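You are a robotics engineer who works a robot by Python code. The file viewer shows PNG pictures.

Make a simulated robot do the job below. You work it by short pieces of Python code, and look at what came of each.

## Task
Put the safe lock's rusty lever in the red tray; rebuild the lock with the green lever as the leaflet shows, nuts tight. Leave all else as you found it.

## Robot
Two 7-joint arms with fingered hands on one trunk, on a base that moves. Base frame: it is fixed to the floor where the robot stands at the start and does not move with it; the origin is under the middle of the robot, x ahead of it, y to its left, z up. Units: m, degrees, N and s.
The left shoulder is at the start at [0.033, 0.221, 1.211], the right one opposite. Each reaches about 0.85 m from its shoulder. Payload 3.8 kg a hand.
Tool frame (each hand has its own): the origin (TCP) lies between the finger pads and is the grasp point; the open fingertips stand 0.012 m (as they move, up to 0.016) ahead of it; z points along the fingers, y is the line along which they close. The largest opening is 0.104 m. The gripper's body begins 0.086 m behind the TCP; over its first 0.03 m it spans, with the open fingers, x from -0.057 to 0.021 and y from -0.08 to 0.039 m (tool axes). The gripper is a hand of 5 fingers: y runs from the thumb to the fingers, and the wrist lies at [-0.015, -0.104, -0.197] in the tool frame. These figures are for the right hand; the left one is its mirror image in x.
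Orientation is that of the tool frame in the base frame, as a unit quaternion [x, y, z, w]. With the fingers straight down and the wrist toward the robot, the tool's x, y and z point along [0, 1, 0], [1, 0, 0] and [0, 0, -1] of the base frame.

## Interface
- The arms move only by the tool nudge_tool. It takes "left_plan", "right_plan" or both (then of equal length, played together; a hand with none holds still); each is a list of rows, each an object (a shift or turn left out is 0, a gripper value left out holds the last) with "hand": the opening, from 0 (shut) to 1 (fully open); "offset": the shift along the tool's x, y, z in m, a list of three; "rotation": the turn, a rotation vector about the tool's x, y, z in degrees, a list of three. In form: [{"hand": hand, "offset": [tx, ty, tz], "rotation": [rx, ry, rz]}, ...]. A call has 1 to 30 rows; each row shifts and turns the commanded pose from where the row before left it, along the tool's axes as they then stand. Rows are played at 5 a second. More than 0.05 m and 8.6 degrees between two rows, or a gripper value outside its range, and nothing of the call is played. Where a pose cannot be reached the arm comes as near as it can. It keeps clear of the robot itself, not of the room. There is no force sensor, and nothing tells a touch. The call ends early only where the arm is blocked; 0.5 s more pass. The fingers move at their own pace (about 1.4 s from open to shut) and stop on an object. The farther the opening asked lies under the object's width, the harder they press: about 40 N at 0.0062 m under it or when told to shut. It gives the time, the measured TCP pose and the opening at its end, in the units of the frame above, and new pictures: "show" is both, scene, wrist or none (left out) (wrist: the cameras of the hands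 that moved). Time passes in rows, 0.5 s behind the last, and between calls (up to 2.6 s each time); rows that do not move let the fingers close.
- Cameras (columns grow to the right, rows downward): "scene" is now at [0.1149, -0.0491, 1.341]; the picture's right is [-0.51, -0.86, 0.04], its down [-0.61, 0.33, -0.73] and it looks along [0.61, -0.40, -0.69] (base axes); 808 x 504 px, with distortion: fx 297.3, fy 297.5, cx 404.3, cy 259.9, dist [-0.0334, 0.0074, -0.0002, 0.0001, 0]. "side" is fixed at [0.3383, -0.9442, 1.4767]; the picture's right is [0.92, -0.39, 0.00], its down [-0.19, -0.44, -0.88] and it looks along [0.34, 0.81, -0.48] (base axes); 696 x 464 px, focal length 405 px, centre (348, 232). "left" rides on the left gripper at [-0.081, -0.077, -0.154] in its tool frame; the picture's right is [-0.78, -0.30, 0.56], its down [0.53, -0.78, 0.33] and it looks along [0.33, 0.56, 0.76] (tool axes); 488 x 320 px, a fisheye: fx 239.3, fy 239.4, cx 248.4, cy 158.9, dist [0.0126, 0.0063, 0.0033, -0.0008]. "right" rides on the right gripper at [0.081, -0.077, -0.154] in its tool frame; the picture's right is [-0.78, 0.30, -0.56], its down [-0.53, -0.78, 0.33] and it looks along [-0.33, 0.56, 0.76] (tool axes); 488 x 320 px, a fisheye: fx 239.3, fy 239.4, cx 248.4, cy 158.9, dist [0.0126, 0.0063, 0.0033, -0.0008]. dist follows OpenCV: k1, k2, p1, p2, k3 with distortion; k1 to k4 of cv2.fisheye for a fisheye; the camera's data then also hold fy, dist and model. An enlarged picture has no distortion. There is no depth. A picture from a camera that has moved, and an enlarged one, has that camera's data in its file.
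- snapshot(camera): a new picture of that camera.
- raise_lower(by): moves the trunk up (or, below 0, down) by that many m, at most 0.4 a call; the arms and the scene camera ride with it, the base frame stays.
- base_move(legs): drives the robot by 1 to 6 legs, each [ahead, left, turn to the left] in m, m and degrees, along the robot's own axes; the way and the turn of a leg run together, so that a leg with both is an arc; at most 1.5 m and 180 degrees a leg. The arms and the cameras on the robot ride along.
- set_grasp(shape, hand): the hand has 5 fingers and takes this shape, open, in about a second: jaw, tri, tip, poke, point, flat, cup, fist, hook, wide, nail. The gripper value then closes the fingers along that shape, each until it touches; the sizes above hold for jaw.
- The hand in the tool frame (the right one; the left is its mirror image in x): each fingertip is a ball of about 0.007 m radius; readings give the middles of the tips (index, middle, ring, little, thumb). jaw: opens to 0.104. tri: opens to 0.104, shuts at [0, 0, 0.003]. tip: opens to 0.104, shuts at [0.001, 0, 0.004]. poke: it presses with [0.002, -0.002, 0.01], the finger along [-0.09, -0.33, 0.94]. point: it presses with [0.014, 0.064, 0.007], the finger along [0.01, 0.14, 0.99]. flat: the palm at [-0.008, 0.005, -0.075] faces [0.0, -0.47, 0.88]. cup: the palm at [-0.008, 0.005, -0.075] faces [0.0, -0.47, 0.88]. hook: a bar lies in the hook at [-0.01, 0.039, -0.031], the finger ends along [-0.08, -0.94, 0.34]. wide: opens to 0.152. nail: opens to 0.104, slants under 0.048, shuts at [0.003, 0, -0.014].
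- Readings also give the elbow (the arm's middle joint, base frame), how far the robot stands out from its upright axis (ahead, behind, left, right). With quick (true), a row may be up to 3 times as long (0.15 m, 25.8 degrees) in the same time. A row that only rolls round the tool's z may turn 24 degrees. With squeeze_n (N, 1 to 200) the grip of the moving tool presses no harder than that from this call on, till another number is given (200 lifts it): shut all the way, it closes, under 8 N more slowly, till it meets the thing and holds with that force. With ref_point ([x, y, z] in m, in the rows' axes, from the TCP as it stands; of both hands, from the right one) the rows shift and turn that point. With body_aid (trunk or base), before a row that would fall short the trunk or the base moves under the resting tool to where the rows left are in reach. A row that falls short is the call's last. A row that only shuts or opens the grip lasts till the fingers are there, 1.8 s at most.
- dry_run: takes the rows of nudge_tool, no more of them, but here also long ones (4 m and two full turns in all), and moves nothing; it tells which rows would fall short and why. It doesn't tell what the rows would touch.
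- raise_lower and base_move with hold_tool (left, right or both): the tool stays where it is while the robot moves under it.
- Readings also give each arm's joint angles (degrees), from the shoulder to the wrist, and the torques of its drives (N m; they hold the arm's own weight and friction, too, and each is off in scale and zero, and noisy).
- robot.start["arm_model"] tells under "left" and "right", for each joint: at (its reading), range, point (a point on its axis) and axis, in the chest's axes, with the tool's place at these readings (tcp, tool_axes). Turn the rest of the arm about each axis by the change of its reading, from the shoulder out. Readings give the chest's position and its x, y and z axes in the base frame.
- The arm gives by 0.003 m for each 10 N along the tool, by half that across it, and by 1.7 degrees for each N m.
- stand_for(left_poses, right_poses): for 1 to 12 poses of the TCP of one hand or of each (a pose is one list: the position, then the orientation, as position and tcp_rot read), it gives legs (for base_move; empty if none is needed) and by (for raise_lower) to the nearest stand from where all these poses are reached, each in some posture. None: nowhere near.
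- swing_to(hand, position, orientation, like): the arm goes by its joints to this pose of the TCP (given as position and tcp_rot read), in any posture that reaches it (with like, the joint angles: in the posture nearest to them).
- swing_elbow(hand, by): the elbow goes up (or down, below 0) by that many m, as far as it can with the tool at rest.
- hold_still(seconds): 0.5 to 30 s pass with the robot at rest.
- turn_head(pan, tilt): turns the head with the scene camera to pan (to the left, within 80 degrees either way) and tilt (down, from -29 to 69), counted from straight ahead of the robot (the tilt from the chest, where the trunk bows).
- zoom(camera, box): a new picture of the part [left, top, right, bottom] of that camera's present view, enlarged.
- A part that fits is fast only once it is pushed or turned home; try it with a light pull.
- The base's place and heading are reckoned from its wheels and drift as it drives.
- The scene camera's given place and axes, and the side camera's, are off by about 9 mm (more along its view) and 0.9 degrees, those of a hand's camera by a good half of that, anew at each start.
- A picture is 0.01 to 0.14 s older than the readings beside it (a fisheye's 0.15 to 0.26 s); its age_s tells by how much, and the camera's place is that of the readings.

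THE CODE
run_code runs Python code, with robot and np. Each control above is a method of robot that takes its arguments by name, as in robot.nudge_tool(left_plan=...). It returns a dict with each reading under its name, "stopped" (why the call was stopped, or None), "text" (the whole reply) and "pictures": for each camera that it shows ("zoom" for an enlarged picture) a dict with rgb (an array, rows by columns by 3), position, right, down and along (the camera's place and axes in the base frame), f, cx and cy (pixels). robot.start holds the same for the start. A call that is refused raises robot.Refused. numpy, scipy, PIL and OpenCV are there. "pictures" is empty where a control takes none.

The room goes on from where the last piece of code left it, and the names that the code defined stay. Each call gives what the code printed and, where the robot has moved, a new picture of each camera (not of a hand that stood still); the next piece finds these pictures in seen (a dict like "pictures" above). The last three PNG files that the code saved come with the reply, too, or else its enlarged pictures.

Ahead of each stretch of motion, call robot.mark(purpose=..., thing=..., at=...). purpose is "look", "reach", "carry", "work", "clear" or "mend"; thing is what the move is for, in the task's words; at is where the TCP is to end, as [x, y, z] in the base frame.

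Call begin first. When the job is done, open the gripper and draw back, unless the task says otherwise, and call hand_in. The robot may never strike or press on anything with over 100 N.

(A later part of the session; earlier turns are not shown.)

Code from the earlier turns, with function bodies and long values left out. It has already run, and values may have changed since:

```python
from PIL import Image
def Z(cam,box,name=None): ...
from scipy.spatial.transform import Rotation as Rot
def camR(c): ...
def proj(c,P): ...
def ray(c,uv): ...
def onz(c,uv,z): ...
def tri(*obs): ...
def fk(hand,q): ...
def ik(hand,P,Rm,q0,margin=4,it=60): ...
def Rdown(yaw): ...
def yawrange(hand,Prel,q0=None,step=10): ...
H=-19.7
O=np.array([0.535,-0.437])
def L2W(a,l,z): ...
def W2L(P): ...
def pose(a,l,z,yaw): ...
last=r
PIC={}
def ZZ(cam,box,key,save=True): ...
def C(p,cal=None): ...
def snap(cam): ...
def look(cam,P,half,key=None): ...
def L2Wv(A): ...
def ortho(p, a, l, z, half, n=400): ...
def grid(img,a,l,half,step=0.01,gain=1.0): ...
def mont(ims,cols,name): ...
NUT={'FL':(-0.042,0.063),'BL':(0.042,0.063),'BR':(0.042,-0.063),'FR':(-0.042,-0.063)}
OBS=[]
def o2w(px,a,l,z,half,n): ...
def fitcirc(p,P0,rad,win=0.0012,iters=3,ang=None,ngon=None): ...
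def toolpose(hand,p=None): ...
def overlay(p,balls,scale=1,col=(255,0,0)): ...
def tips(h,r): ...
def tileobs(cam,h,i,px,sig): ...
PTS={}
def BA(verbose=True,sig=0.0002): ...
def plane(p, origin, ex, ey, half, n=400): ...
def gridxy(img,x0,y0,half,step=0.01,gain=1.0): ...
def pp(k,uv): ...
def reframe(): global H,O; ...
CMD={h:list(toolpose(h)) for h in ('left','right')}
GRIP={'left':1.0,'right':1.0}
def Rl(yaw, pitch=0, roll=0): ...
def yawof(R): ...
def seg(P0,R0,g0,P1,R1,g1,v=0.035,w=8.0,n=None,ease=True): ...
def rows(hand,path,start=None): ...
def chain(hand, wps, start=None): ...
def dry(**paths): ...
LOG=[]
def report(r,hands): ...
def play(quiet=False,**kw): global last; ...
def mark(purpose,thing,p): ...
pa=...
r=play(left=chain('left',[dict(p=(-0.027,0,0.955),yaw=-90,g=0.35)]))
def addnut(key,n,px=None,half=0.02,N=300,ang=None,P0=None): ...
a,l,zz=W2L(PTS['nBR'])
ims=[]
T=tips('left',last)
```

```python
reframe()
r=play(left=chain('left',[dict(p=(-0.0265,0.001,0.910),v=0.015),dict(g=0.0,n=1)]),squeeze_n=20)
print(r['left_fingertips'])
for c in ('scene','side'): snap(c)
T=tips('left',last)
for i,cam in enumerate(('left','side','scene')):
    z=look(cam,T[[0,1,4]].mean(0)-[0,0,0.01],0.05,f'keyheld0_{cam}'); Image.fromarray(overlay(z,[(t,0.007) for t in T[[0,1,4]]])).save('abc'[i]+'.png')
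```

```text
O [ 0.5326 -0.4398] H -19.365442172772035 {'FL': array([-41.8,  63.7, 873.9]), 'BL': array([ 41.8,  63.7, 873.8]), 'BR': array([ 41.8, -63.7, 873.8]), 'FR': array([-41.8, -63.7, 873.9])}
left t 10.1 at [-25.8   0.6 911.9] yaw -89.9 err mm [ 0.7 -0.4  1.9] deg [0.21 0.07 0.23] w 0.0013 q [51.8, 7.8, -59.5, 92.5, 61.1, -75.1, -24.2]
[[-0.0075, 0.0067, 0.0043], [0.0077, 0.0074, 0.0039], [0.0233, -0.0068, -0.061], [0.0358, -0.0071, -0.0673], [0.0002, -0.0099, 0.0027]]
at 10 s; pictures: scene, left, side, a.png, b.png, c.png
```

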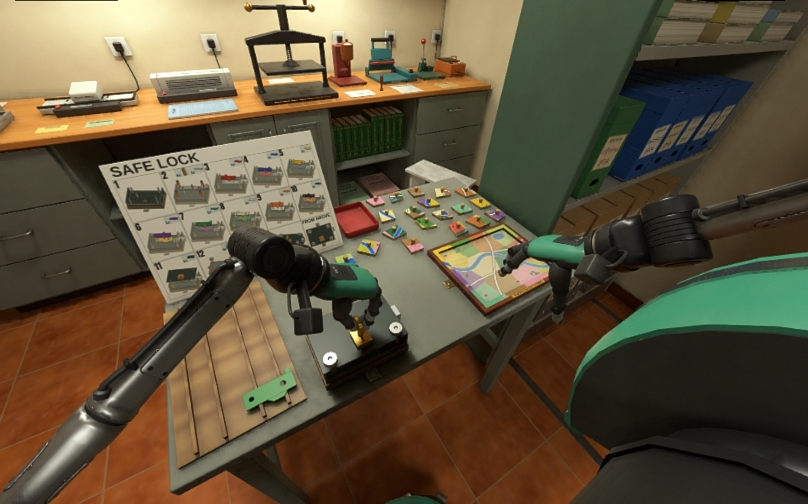

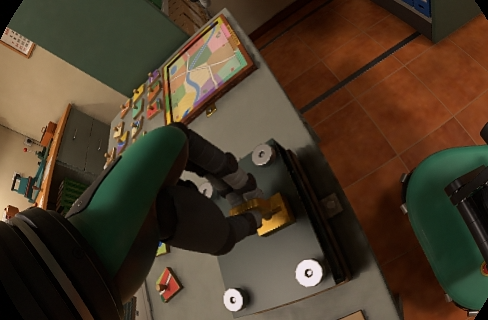

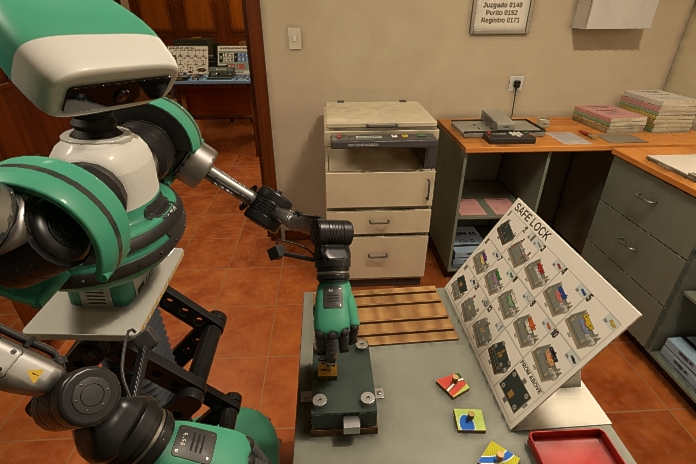

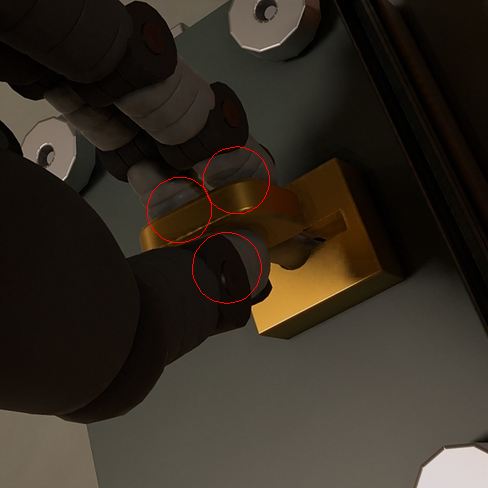

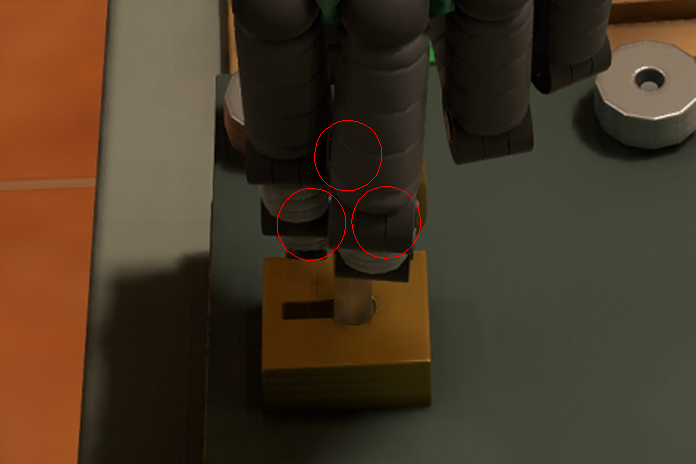

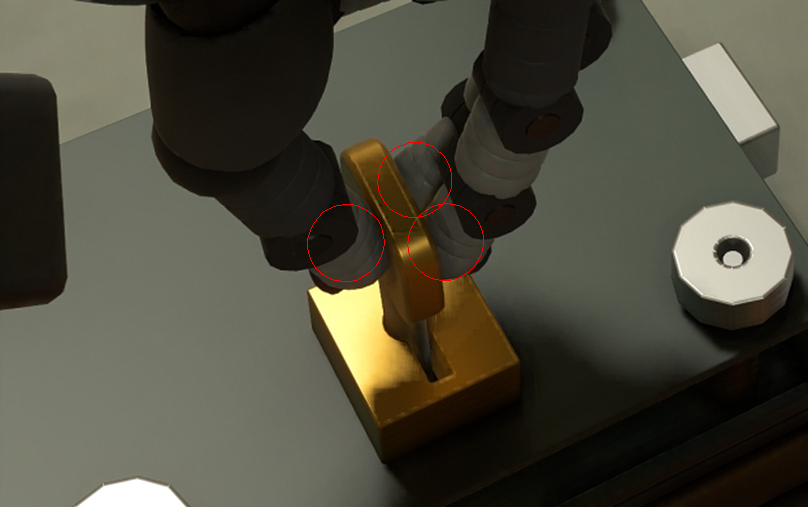

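```python
def nutobs(cam,tag,names,show=None):
    ims=[]
    for n in names:
        a,l,zz=W2L(PTS['n'+n]); z=look(cam,PTS['n'+n],0.025,f'{cam}{tag}_{n}'); addnut(f'{cam}{tag}_{n}',n)
        ims.append(grid(ortho(z,a,l,zz,0.02,300),a,l,0.02))
    return ims
ims=nutobs('left',3,['FL','BL','FR'])
KEYPOSE=[CMD['left'][0].copy(),CMD['left'][1].copy()]; KEYMEAS=toolpose('left')
mark("work","key of the safe lock",(-0.0265,0.001,0.98))
r=play(left=chain('left',[dict(d=(0,0,0.012),v=0.005),dict(d=(0,0,0.058),v=0.014)]))
print(r['left_fingertips'])
for c in ('scene','side'): snap(c)
ims+=nutobs('left',4,['FL','BL','FR'])
mont(ims,3,'a.png')
for i,cam in enumerate(('side','scene')):
    z=look(cam,L2W(-0.026,0,0.93),0.08,f'keyheld1_{cam}'); Image.fromarray(z['rgb']).save('bc'[i]+'.png')
```

```text
left3_FL FL [-41.4  63.9 873.9] [0.43 0.05 0.  ] 11.45 0.1
left3_BL BL [ 41.6  63.8 873.8] [-0.11  0.15  0.  ] 11.45 0.1
left3_FR FR [-41.6 -62.8 873.9] [0.46 0.78 0.  ] 11.76 0.28
left t 12.3 at [-25.6   0.3 980.8] yaw -89.9 err mm [ 0.9 -0.7  0.8] deg [0.11 0.07 0.28] w 0.0 q [57.5, 6.0, -55.9, 95.1, 64.2, -81.9, -19.6]
[[-0.0094, 0.001, 0.0028], [0.0091, 0.0039, 0.0017], [0.025, -0.0037, -0.0657], [0.0373, -0.0067, -0.0715], [0.0013, -0.0018, -0.0004]]
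left4_FL FL [-40.2  64.4 873.9] [1.76 0.09 0.  ] 11.6 0.1
left4_BL BL [ 43.9  64.3 873.8] [ 2.21 -0.11  0.  ] 11.59 0.1
left4_FR FR [-40.4 -63.8 873.9] [ 1.26 -0.58  0.  ] 11.83 0.18
at 12 s; pictures: scene, left, side, a.png, b.png, c.png
```

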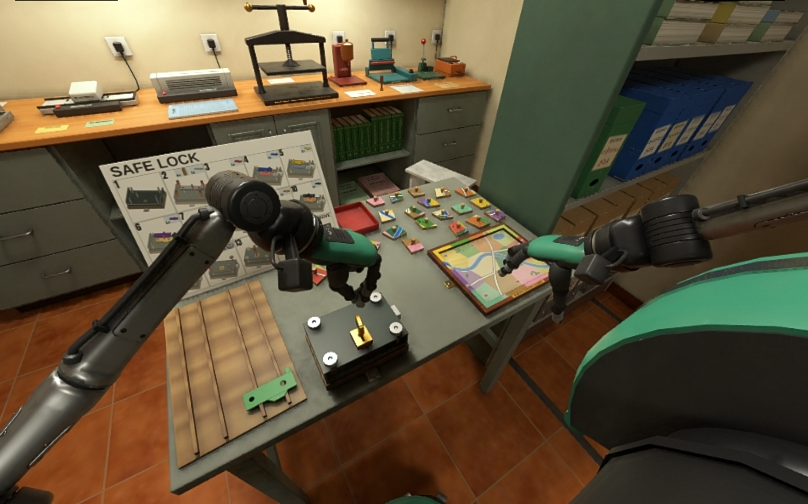

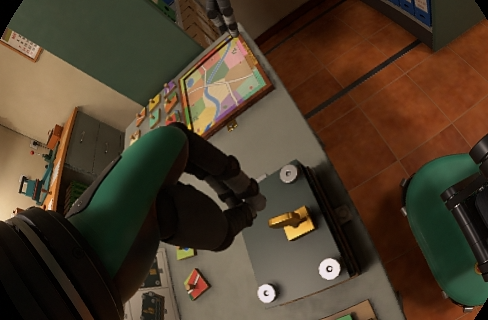

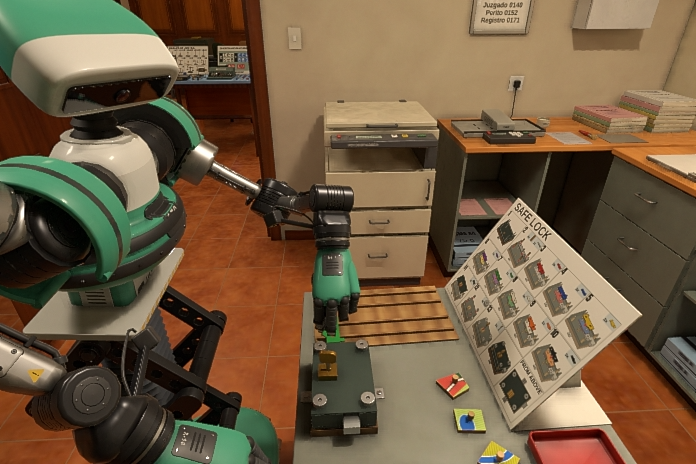

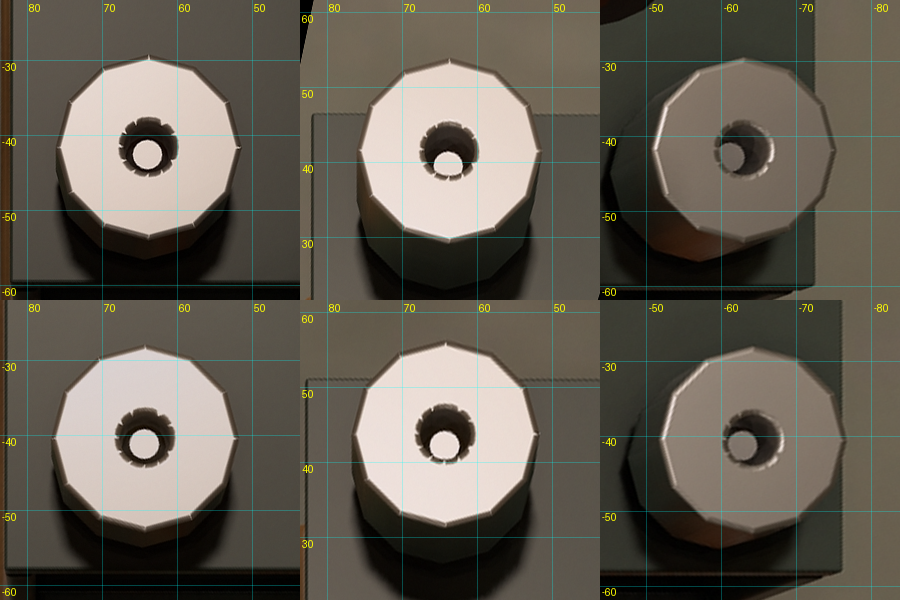

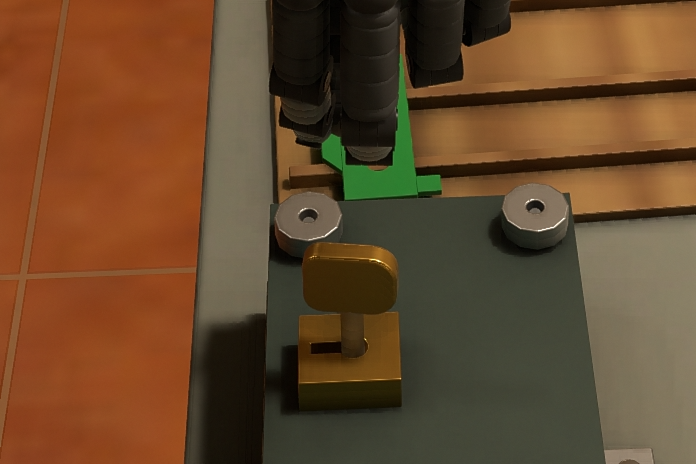

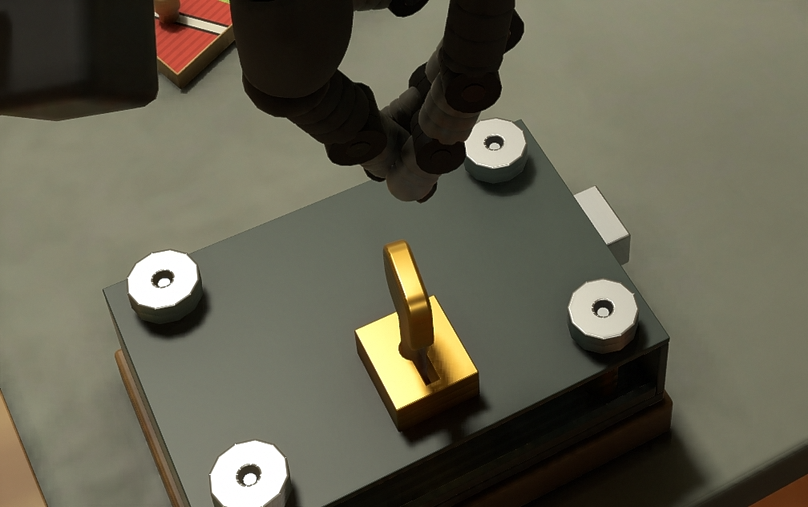

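```python
OBS[:]=[o for o in OBS if o[0]!='left3_FR']
BA(); reframe()
z=look('left',L2W(-0.026,0,0.90),0.04,'key3_left')
ims=[grid(ortho(PIC[k],-0.026,0,0.9215,0.025,400),-0.026,0,0.025,0.005,gain=1.6) for k in ('key1_scene','keyheld0_scene','keyheld1_scene','key1_left','keyheld0_left','key3_left')]
mont(ims,3,'a.png')
z=look('right',L2W(-0.03,0,0.835),0.04,'key3_right'); Image.fromarray((255*(z['rgb']/255.)**0.45).astype(np.uint8)).save('b.png')
z=look('left',L2W(-0.03,0,0.874),0.02,'key3b_left'); Image.fromarray((255*(z['rgb']/255.)**0.6).astype(np.uint8)).save('c.png')
print(LOG[-1])
```

```text
scene [-0.9 -0.7 -2.5] [-0.12  0.14 -0.46] sd [2.8 2.4 1.1] [0.25 0.27 0.14]
side [-0.2  3.5  7.7] [-0.79 -0.45  0.01] sd [3.6 3.9 2.3] [0.25 0.22 0.22]
left [ 1.5 -3.8 -3.1] [ 0.35 -0.12 -0.8 ] sd [0.8 0.9 0.7] [0.19 0.13 0.16]
right [-2.9 -0.3 10.6] [-0.49 -0.01 -0.02] sd [1.1 1.1 1.7] [0.21 0.21 0.14]
nBL [ 42.3  63.5 873.2] sd [0.4 0.3 1.1]
nBR [ 42.1 -64.3 873.2] sd [0.6 0.5 1.1]
nFL [-41.2  63.6 873.3] sd [0.2 0.3 1.1]
nFR [-41.3 -64.3 873.3] sd [0.4 0.6 1.1]
rms mm 0.2894335690479362 worst [('left4_BL', 'nBL', array([ 0.78, -0.59])), ('left4_FR', 'nFR', array([ 0.88, -0.16])), ('left4_FL', 'nFL', array([ 0.61, -0.53])), ('left2_BL', 'nBL', array([-0.51,  0.47]))]
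known [('tip1_left_left_0', array([-0.3,  0.5])), ('tip1_left_left_4', array([-2. , -1.2])), ('tip1_right_right_0', array([-0.6, -0.4])), ('tip1_right_right_4', array([-0.9,  2.2])), ('tip1_side_left_0', array([1.7, 0.5])), ('tip1_side_left_4', array([ 2.7, -0.6])), ('tip1_scene_left_4', array([ 0.8, -2.2])), ('tip1_scene_right_0', array([-1.3,  0.5])), ('tip1_scene_right_4', array([-1.7, -0.2]))]
O [ 0.5329 -0.4403] H -19.428962830050775 {'FL': array([-41.7,  63.9, 873.3]), 'BL': array([ 41.8,  63.9, 873.2]), 'BR': array([ 41.7, -63.9, 873.2]), 'FR': array([-41.7, -64. , 873.3])}
time: 12.3
left_position: [0.5096, -0.4311, 0.9805]
left_tcp_rot: [0.986, -0.167, -0.001, 0.0]
left_gripper_width: 0.0
left_shape: tri
left_fingertips: [[-0.0094, 0.001, 0.0028], [0.0091, 0.0039, 0.0017], [0.025, -0.0037, -0.0657], [0.0373, -0.0067, -0.0715], [0.0013, -0.0018, -0.0004]]
left_joint angles: [57.5, 6.0, -55.9, 95.1, 64.2, -81.9, -19.6]
left_joint torques: [11.7, -3.43, 8.66, 4.02, 0.46, 0.6, -0.1]
left_elbow: [0.5212, -0.0367, 1.0475]
right_position: [0.3106, -0.6411, 0.9665]
right_tcp_rot: [0.815, 0.579, 0.001, -0.001]
right_gripper_width: 0.1033
right_shape: jaw
right_fingertips: [[0.0062, 0.0579, 0.0033], [-0.0108, 0.0586, 0.0045], [-0.0281, 0.0581, -0.0011], [-0.0438, 0.0571, -0.0189], [0.0008, -0.0589, 0.0018]]
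right_joint angles: [27.2, 143.0, -63.5, 143.3, 42.1, -3.4, 68.9]
right_joint torques: [0.85, 9.73, 3.65, -1.96, 0.04, 0.41, 0.11]
right_elbow: [0.01, -0.5449, 1.4169]
left joints allow a turn about the tool's z of: [90.0, -160.0]
trunk travel left (down, up): [-0.285, 0.171]
robot x, y, heading: [0.184, -0.1602, -19.4]
stands out: [0.459, 0.373, 0.338, 0.481]
chest position: [0.1785, -0.1594, 1.213]
chest axes: [[0.9411, -0.3288, -0.0788], [0.3298, 0.9441, 0.0001], [0.0743, -0.0261, 0.9969]]
head pan, tilt: [-31.0, 39.6]
at 12 s; pictures: a.png, b.png, c.png
```

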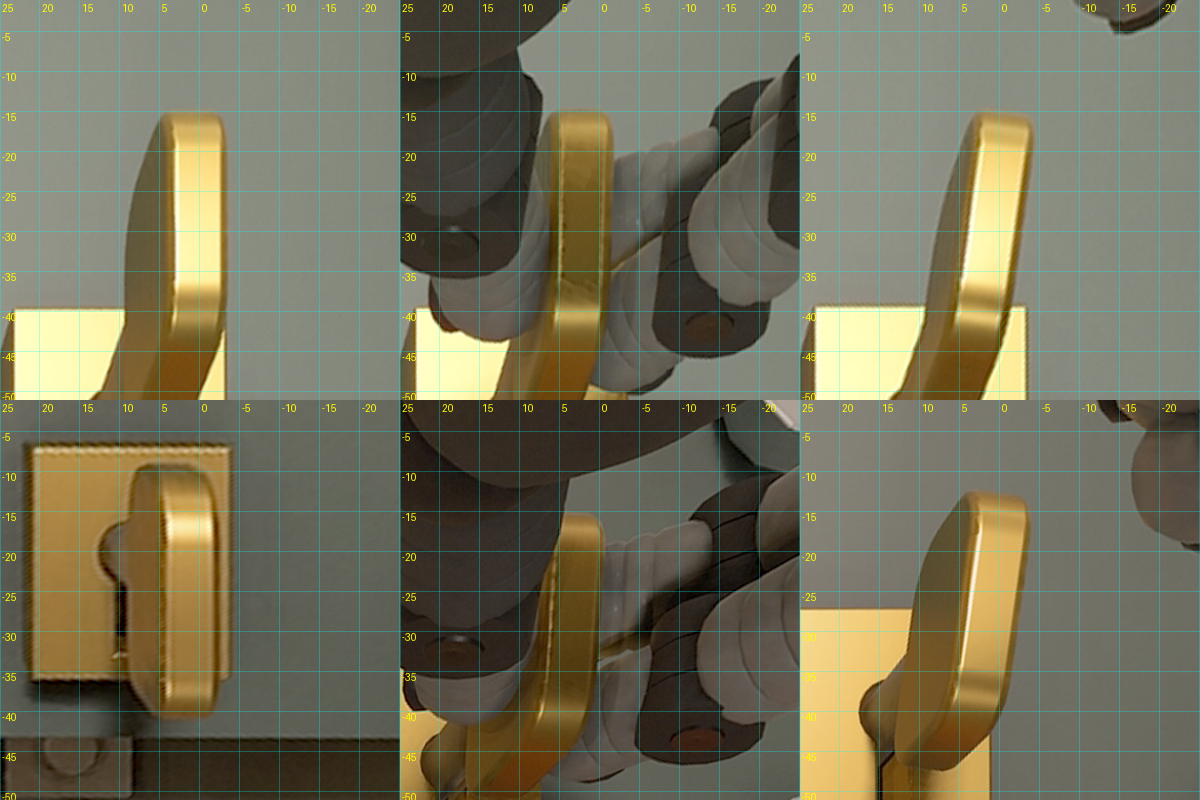

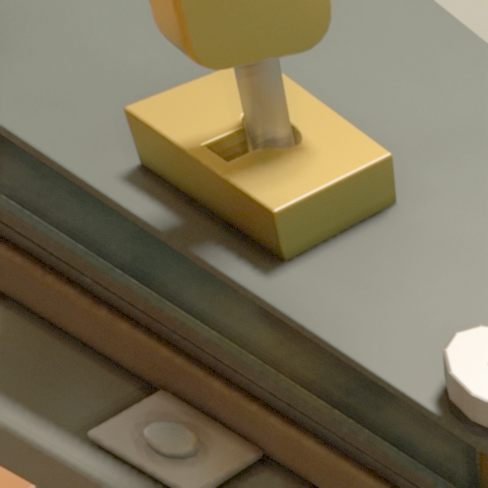

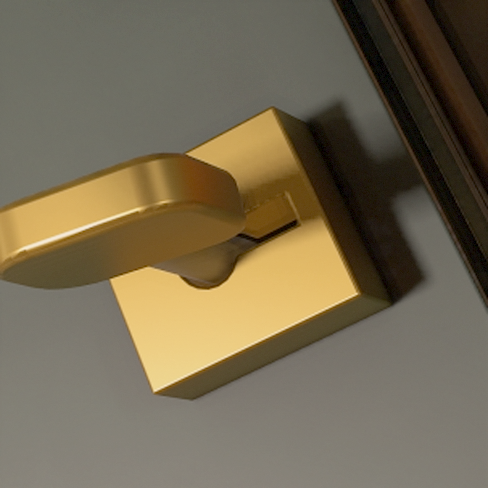

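```python
print(toolpose('left')[0])
robot.hold_still(seconds=0.5); snap('left'); print(toolpose('left')[0])
ims=nutobs('left',5,['FL','BL','FR'])
OBS[:]=[o for o in OBS if not o[0].startswith('left4')]
BA(); reframe()
mark("mend","key of the safe lock",(-0.0265,-0.0015,0.908))
r=play(left=chain('left',[dict(p=(-0.0265,-0.0015,0.95),g=0.35,n=3),dict(p=(-0.0265,-0.0015,0.907),v=0.015),dict(g=0.0,n=1),dict(n=1)]),squeeze_n=35)
print(r['left_fingertips'])
for c in ('scene','side'): snap(c)
look('left',L2W(-0.026,0,0.90),0.04,'key4_left');look('scene',L2W(-0.026,0,0.90),0.05,'key4_scene');look('side',L2W(-0.026,0,0.89),0.05,'key4_side')
ims=[grid(ortho(PIC[k],-0.026,0,0.9215,0.025,400),-0.026,0,0.025,0.005,gain=1.6) for k in ('key1_scene','key4_scene','key4_left')]
ims+=[grid(ortho(PIC[k],-0.026,0,0.875,0.025,400),-0.026,0,0.025,0.005,gain=1.6) for k in ('key1_side','key4_side','key4_left')]
mont(ims,3,'a.png')
```

```text
[ 0.5085 -0.431   0.9808]
[ 0.5084 -0.431   0.9805]
left5_FL FL [-42.1  63.6 873.3] [-0.47 -0.15  0.  ] 11.52 0.08
left5_BL BL [ 41.1  63.6 873.2] [-0.76 -0.08  0.  ] 11.46 0.09
left5_FR FR [-42.2 -64.  873.3] [-0.45  0.13  0.  ] 11.78 0.13
scene [-0.   1.1 -2.2] [ 0.04  0.03 -0.42] sd [2.7 2.4 1. ] [0.24 0.26 0.14]
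side [ 0.9 -0.4  8.5] [-1.03 -0.55  0.06] sd [3.5 3.8 2.2] [0.24 0.22 0.22]
left [ 2.5 -5.7 -3.2] [-0.04 -0.31 -0.55] sd [0.7 0.8 0.7] [0.16 0.12 0.13]
right [-3.8 -0.6  9.4] [-0.5   0.16 -0.02] sd [1.1 1.1 1.6] [0.2  0.21 0.14]
nBL [ 41.4  64.1 873.8] sd [0.4 0.2 1.1]
nBR [ 41.5 -63.4 873.8] sd [0.6 0.5 1.1]
nFL [-42.2  64.  873.9] sd [0.2 0.3 1.1]
nFR [-42.1 -63.4 873.8] sd [0.4 0.5 1.1]
rms mm 0.09579166477006444 worst [('left2_FL', 'nFL', array([-0.08,  0.23])), ('left1_BL', 'nBL', array([ 0.16, -0.11])), ('side1_FL', 'nFL', array([-0.01,  0.19])), ('side1_BR', 'nBR', array([ 0.  , -0.19]))]
known [('tip1_left_left_0', array([-0.6,  0.9])), ('tip1_left_left_4', array([-2.2, -0.9])), ('tip1_right_right_0', array([-0.3, -0.1])), ('tip1_right_right_4', array([-0.3,  1.9])), ('tip1_side_left_0', array([2.1, 0.9])), ('tip1_side_left_4', array([ 3.1, -0.1])), ('tip1_scene_left_4', array([ 0.8, -2.7])), ('tip1_scene_right_0', array([-0.9,  0.1])), ('tip1_scene_right_4', array([-1.2, -0.5]))]
O [ 0.5327 -0.4398] H -19.38166870266583 {'FL': array([-41.8,  63.7, 873.9]), 'BL': array([ 41.8,  63.7, 873.8]), 'BR': array([ 41.8, -63.7, 873.8]), 'FR': array([-41.8, -63.7, 873.8])}
left t 16.8 at [-25.6  -2.  908.4] yaw -89.8 err mm [ 0.9 -0.5  1.4] deg [0.02 0.09 0.35] w 0.0016 q [51.5, 7.3, -59.6, 91.8, 60.7, -74.7, -24.5]
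[[-0.0085, 0.0069, 0.0041], [0.0088, 0.0061, 0.0028], [0.024, -0.0066, -0.0618], [0.0364, -0.007, -0.0667], [-0.0001, -0.011, 0.002]]
at 17 s; pictures: scene, left, side, a.png
```

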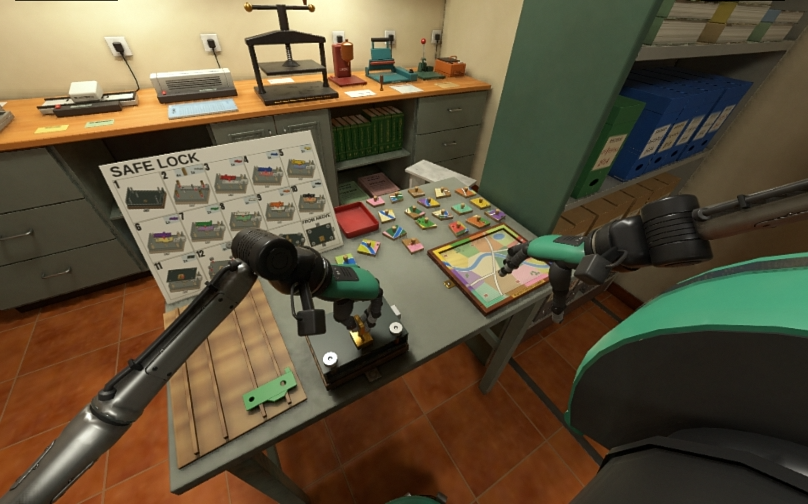

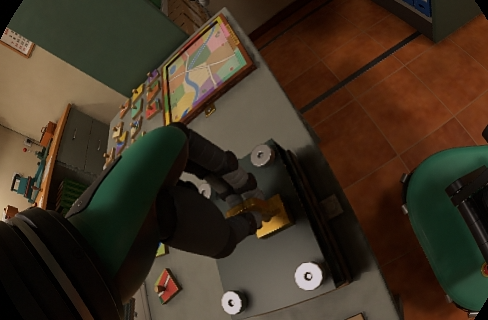

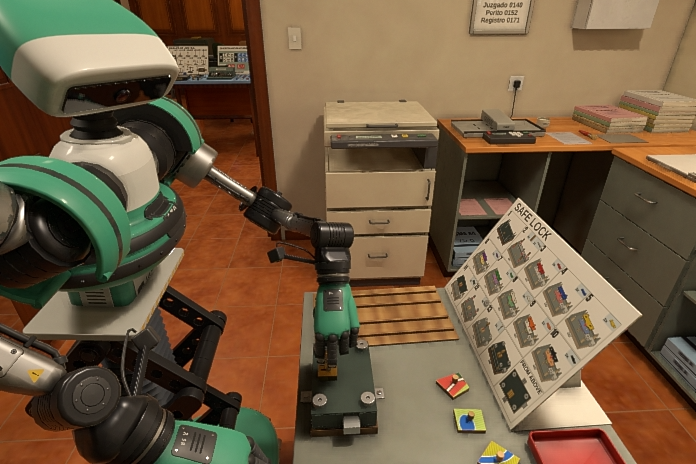

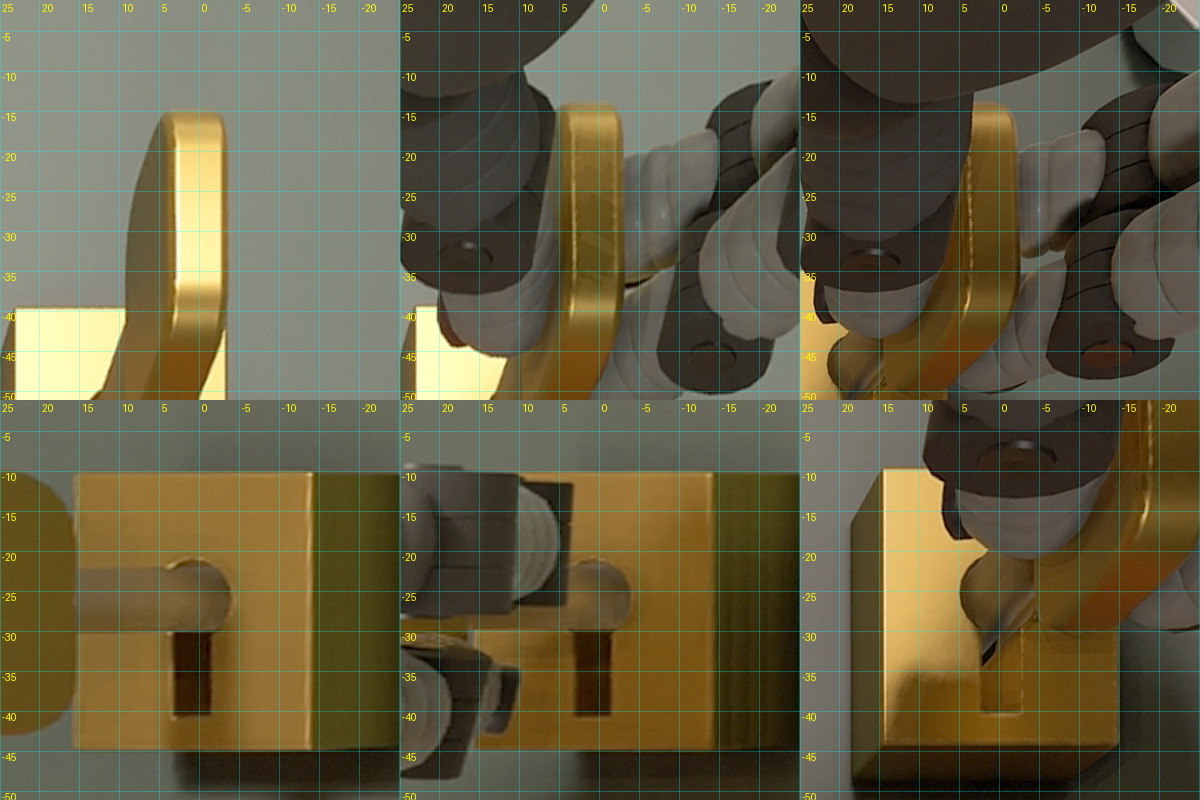

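```python
mark("work","key of the safe lock",(-0.027,-0.002,0.98))
r=play(left=chain('left',[dict(d=(-0.0007,-0.0005,0),n=1),dict(d=(0,0,0.006),n=2),dict(n=1)]))
print(r['left_fingertips'],r['left_joint torques'])
for c in ('scene','side'): snap(c)
look('left',L2W(-0.026,0,0.90),0.04,'key5_left');look('scene',L2W(-0.026,0,0.90),0.05,'key5_scene');look('side',L2W(-0.026,0,0.89),0.05,'key5_side')
mont([PIC[k]['rgb'] for k in ('key4_left','key5_left')],2,'a.png')
mont([PIC[k]['rgb'] for k in ('key4_scene','key5_scene')],2,'b.png')
```

```text
left t 17.8 at [-25.6  -1.4 913.2] yaw -89.7 err mm [1.6 0.6 0.2] deg [0.22 0.03 0.41] w 0.0015 q [52.0, 7.2, -59.4, 92.1, 60.9, -75.3, -24.1]
[[-0.0085, 0.0069, 0.0041], [0.0088, 0.0061, 0.0028], [0.0258, -0.0053, -0.0658], [0.0369, -0.0051, -0.0699], [0.0004, -0.0098, 0.002]] [11.86, -3.86, 9.03, 4.85, 0.28, 0.58, 0.01]
at 18 s; pictures: scene, left, side, a.png, b.png
```

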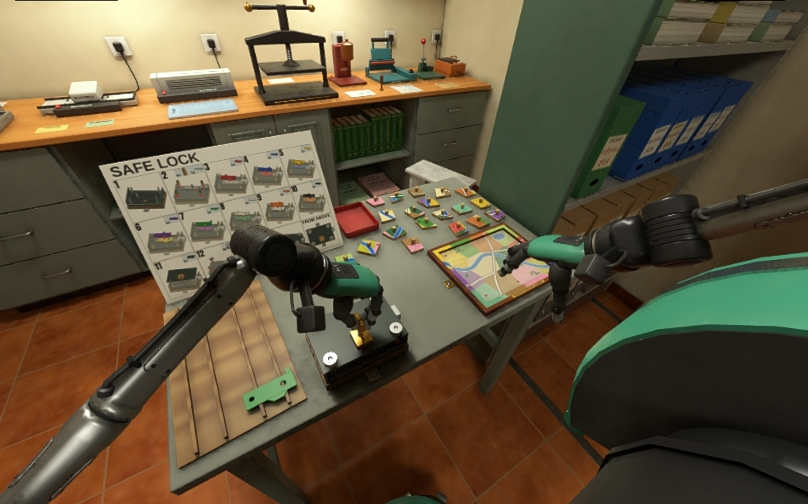

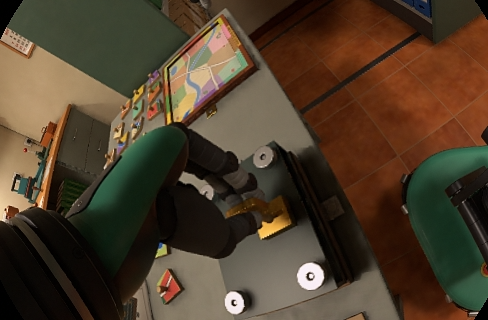

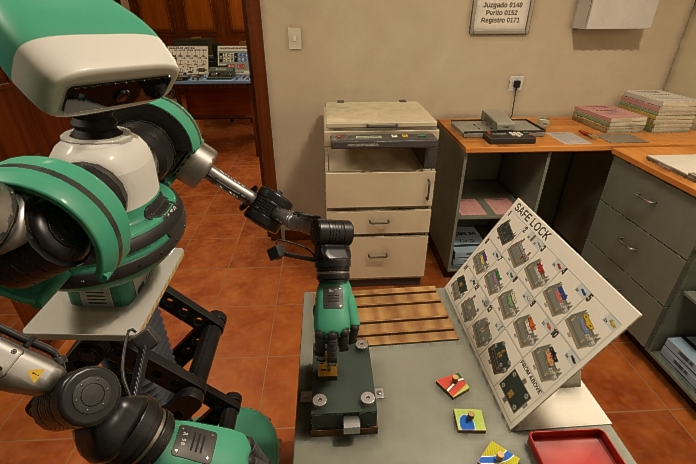

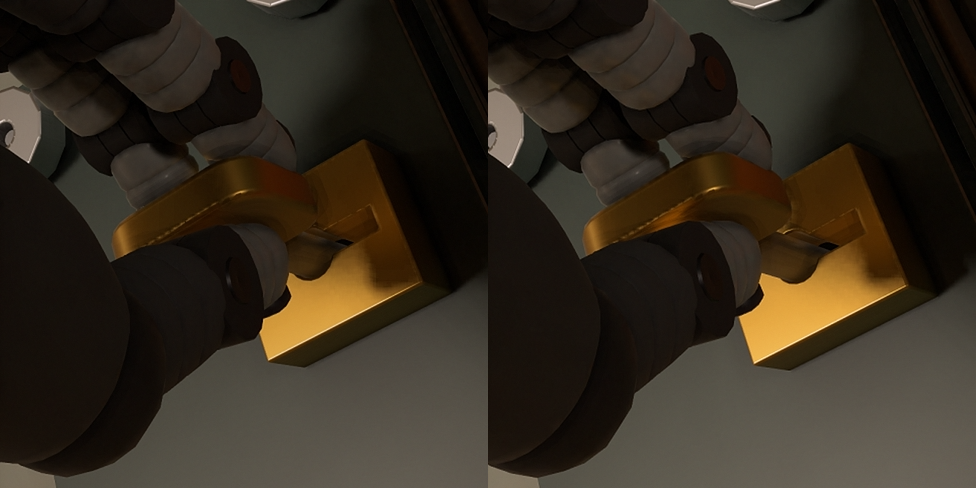

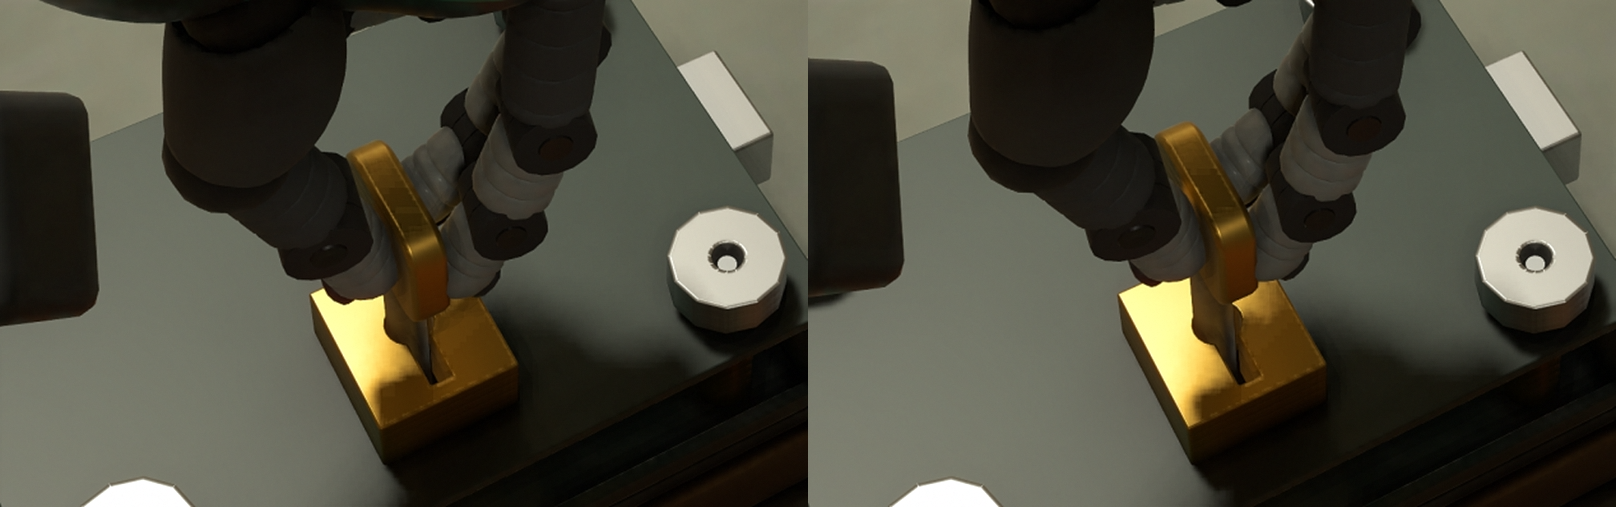

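```python
r=play(left=chain('left',[dict(d=(-0.0006,-0.001,0.002),n=1),dict(d=(0,0,0.012),n=3,ease=False),dict(n=1)]))
print(r['left_fingertips'],r['left_joint torques'])
for c in ('scene','side'): snap(c)
look('left',L2W(-0.026,0,0.90),0.04,'key6_left');look('scene',L2W(-0.026,0,0.90),0.05,'key6_scene');look('side',L2W(-0.026,0,0.89),0.05,'key6_side')
mont([PIC[k]['rgb'] for k in ('key6_left','key6_scene','key6_side')],2,'a.png')
```

```text
left t 19.0 at [-25.   -3.  928.1] yaw -89.8 err mm [ 2.8 -0.   1.1] deg [ 0.16 -0.01  0.33] w 0.0015 q [53.2, 6.6, -58.7, 92.6, 61.4, -76.8, -23.0]
[[-0.0085, 0.0069, 0.0041], [0.0088, 0.0061, 0.0028], [0.0258, -0.0053, -0.0658], [0.0369, -0.0051, -0.0699], [0.0004, -0.0098, 0.002]] [11.98, -3.88, 8.95, 4.54, 0.46, 0.63, -0.09]
at 19 s; pictures: scene, left, side, a.png
```

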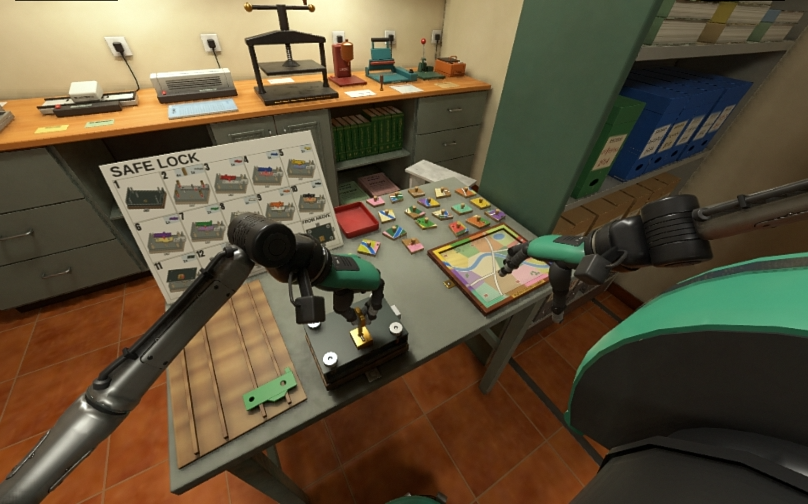

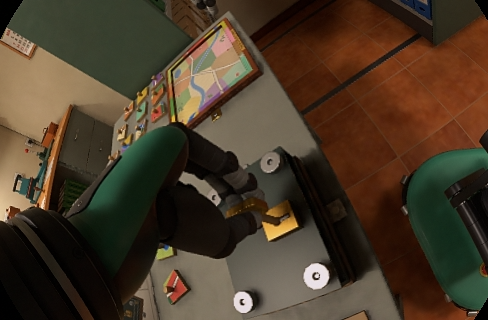

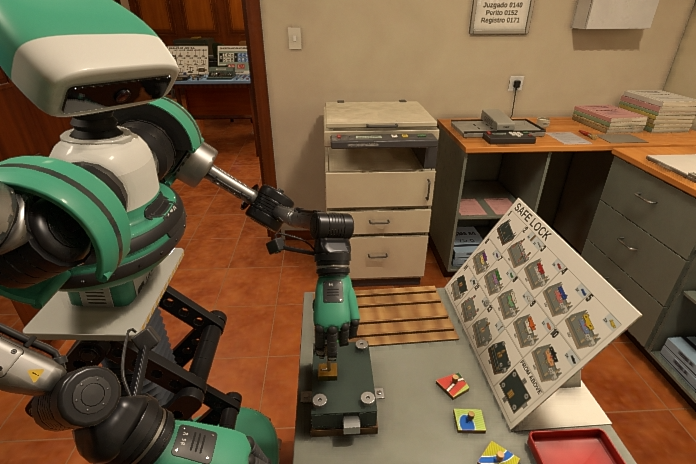

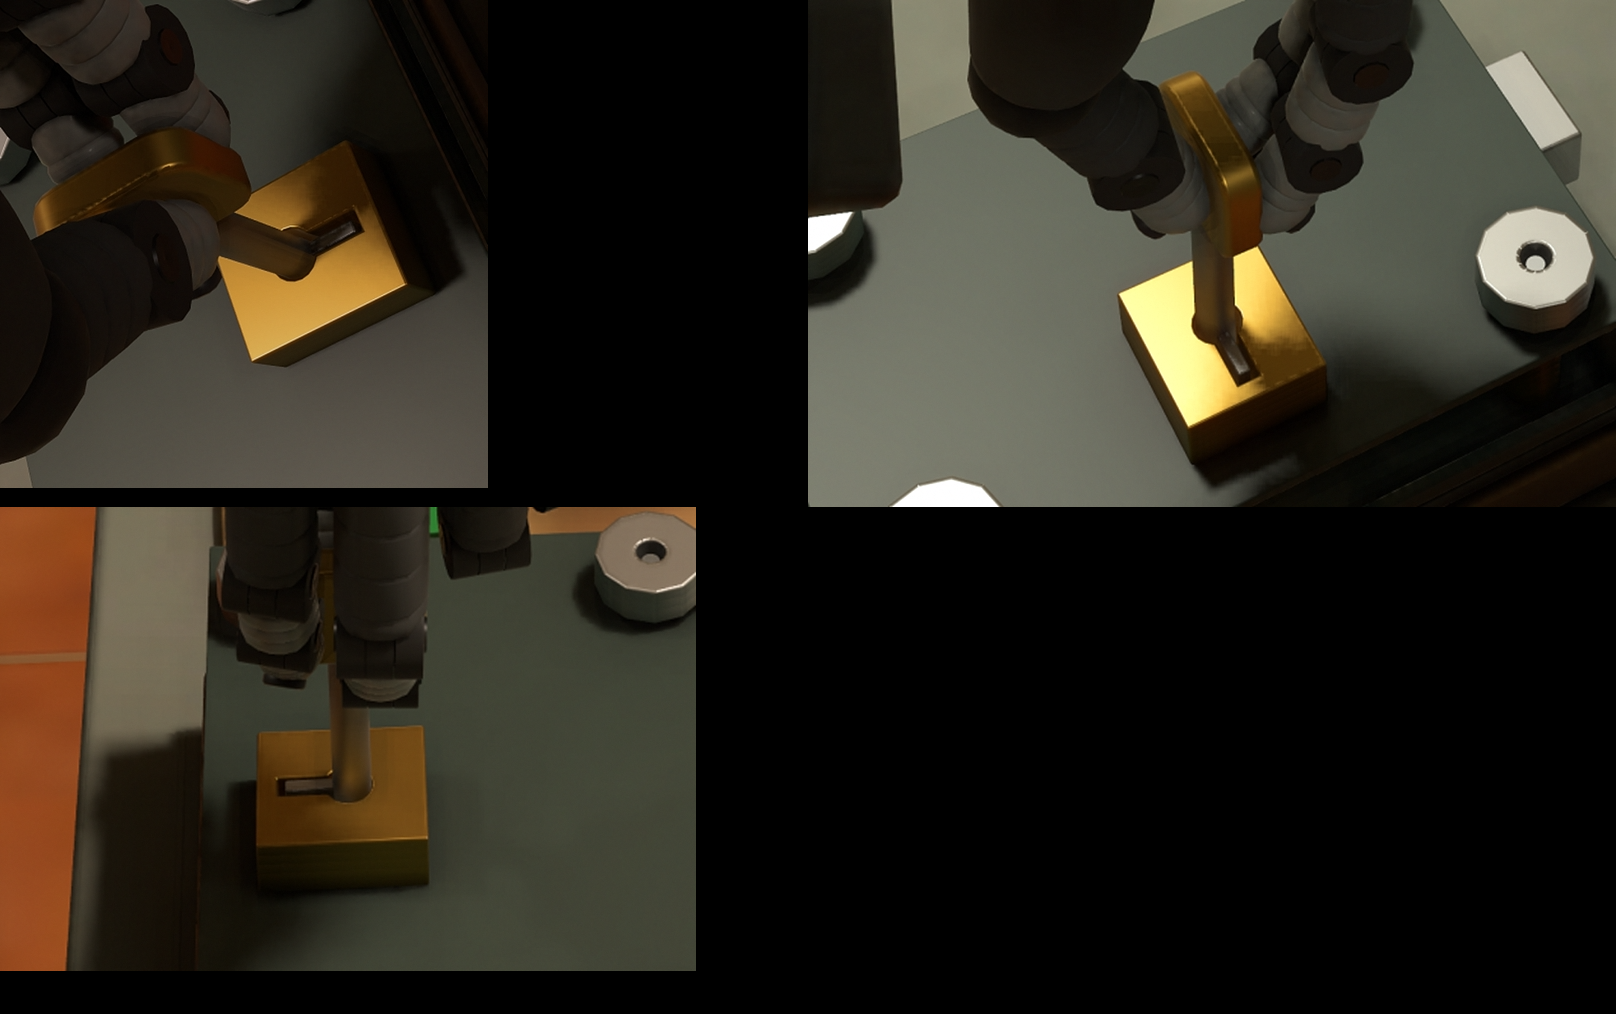

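```python
r=play(left=chain('left',[dict(d=(0,0,0.045),v=0.008),dict(n=1)]))
print(r['left_fingertips'],r['left_joint torques'])
for c in ('scene','side'): snap(c)
look('left',L2W(-0.026,0,0.92),0.05,'key7_left');look('scene',L2W(-0.026,0,0.92),0.06,'key7_scene');look('side',L2W(-0.026,0,0.92),0.06,'key7_side')
mont([PIC[k]['rgb'] for k in ('key7_left','key7_scene','key7_side')],2,'a.png')
KEYOUT=toolpose('left')
```

```text
left t 21.2 at [-25.9  -2.8 971.2] yaw -89.8 err mm [ 1.9  0.2 -0.8] deg [0.16 0.   0.36] w 0.0018 q [56.7, 5.6, -56.5, 94.4, 63.4, -81.1, -20.0]
[[-0.0085, 0.0069, 0.0041], [0.0092, 0.0056, 0.0046], [0.0258, -0.0053, -0.0658], [0.0369, -0.0051, -0.0699], [0.0004, -0.0098, 0.002]] [11.67, -3.78, 9.01, 4.7, 0.42, 0.79, 0.0]
at 21 s; pictures: scene, left, side, a.png
```

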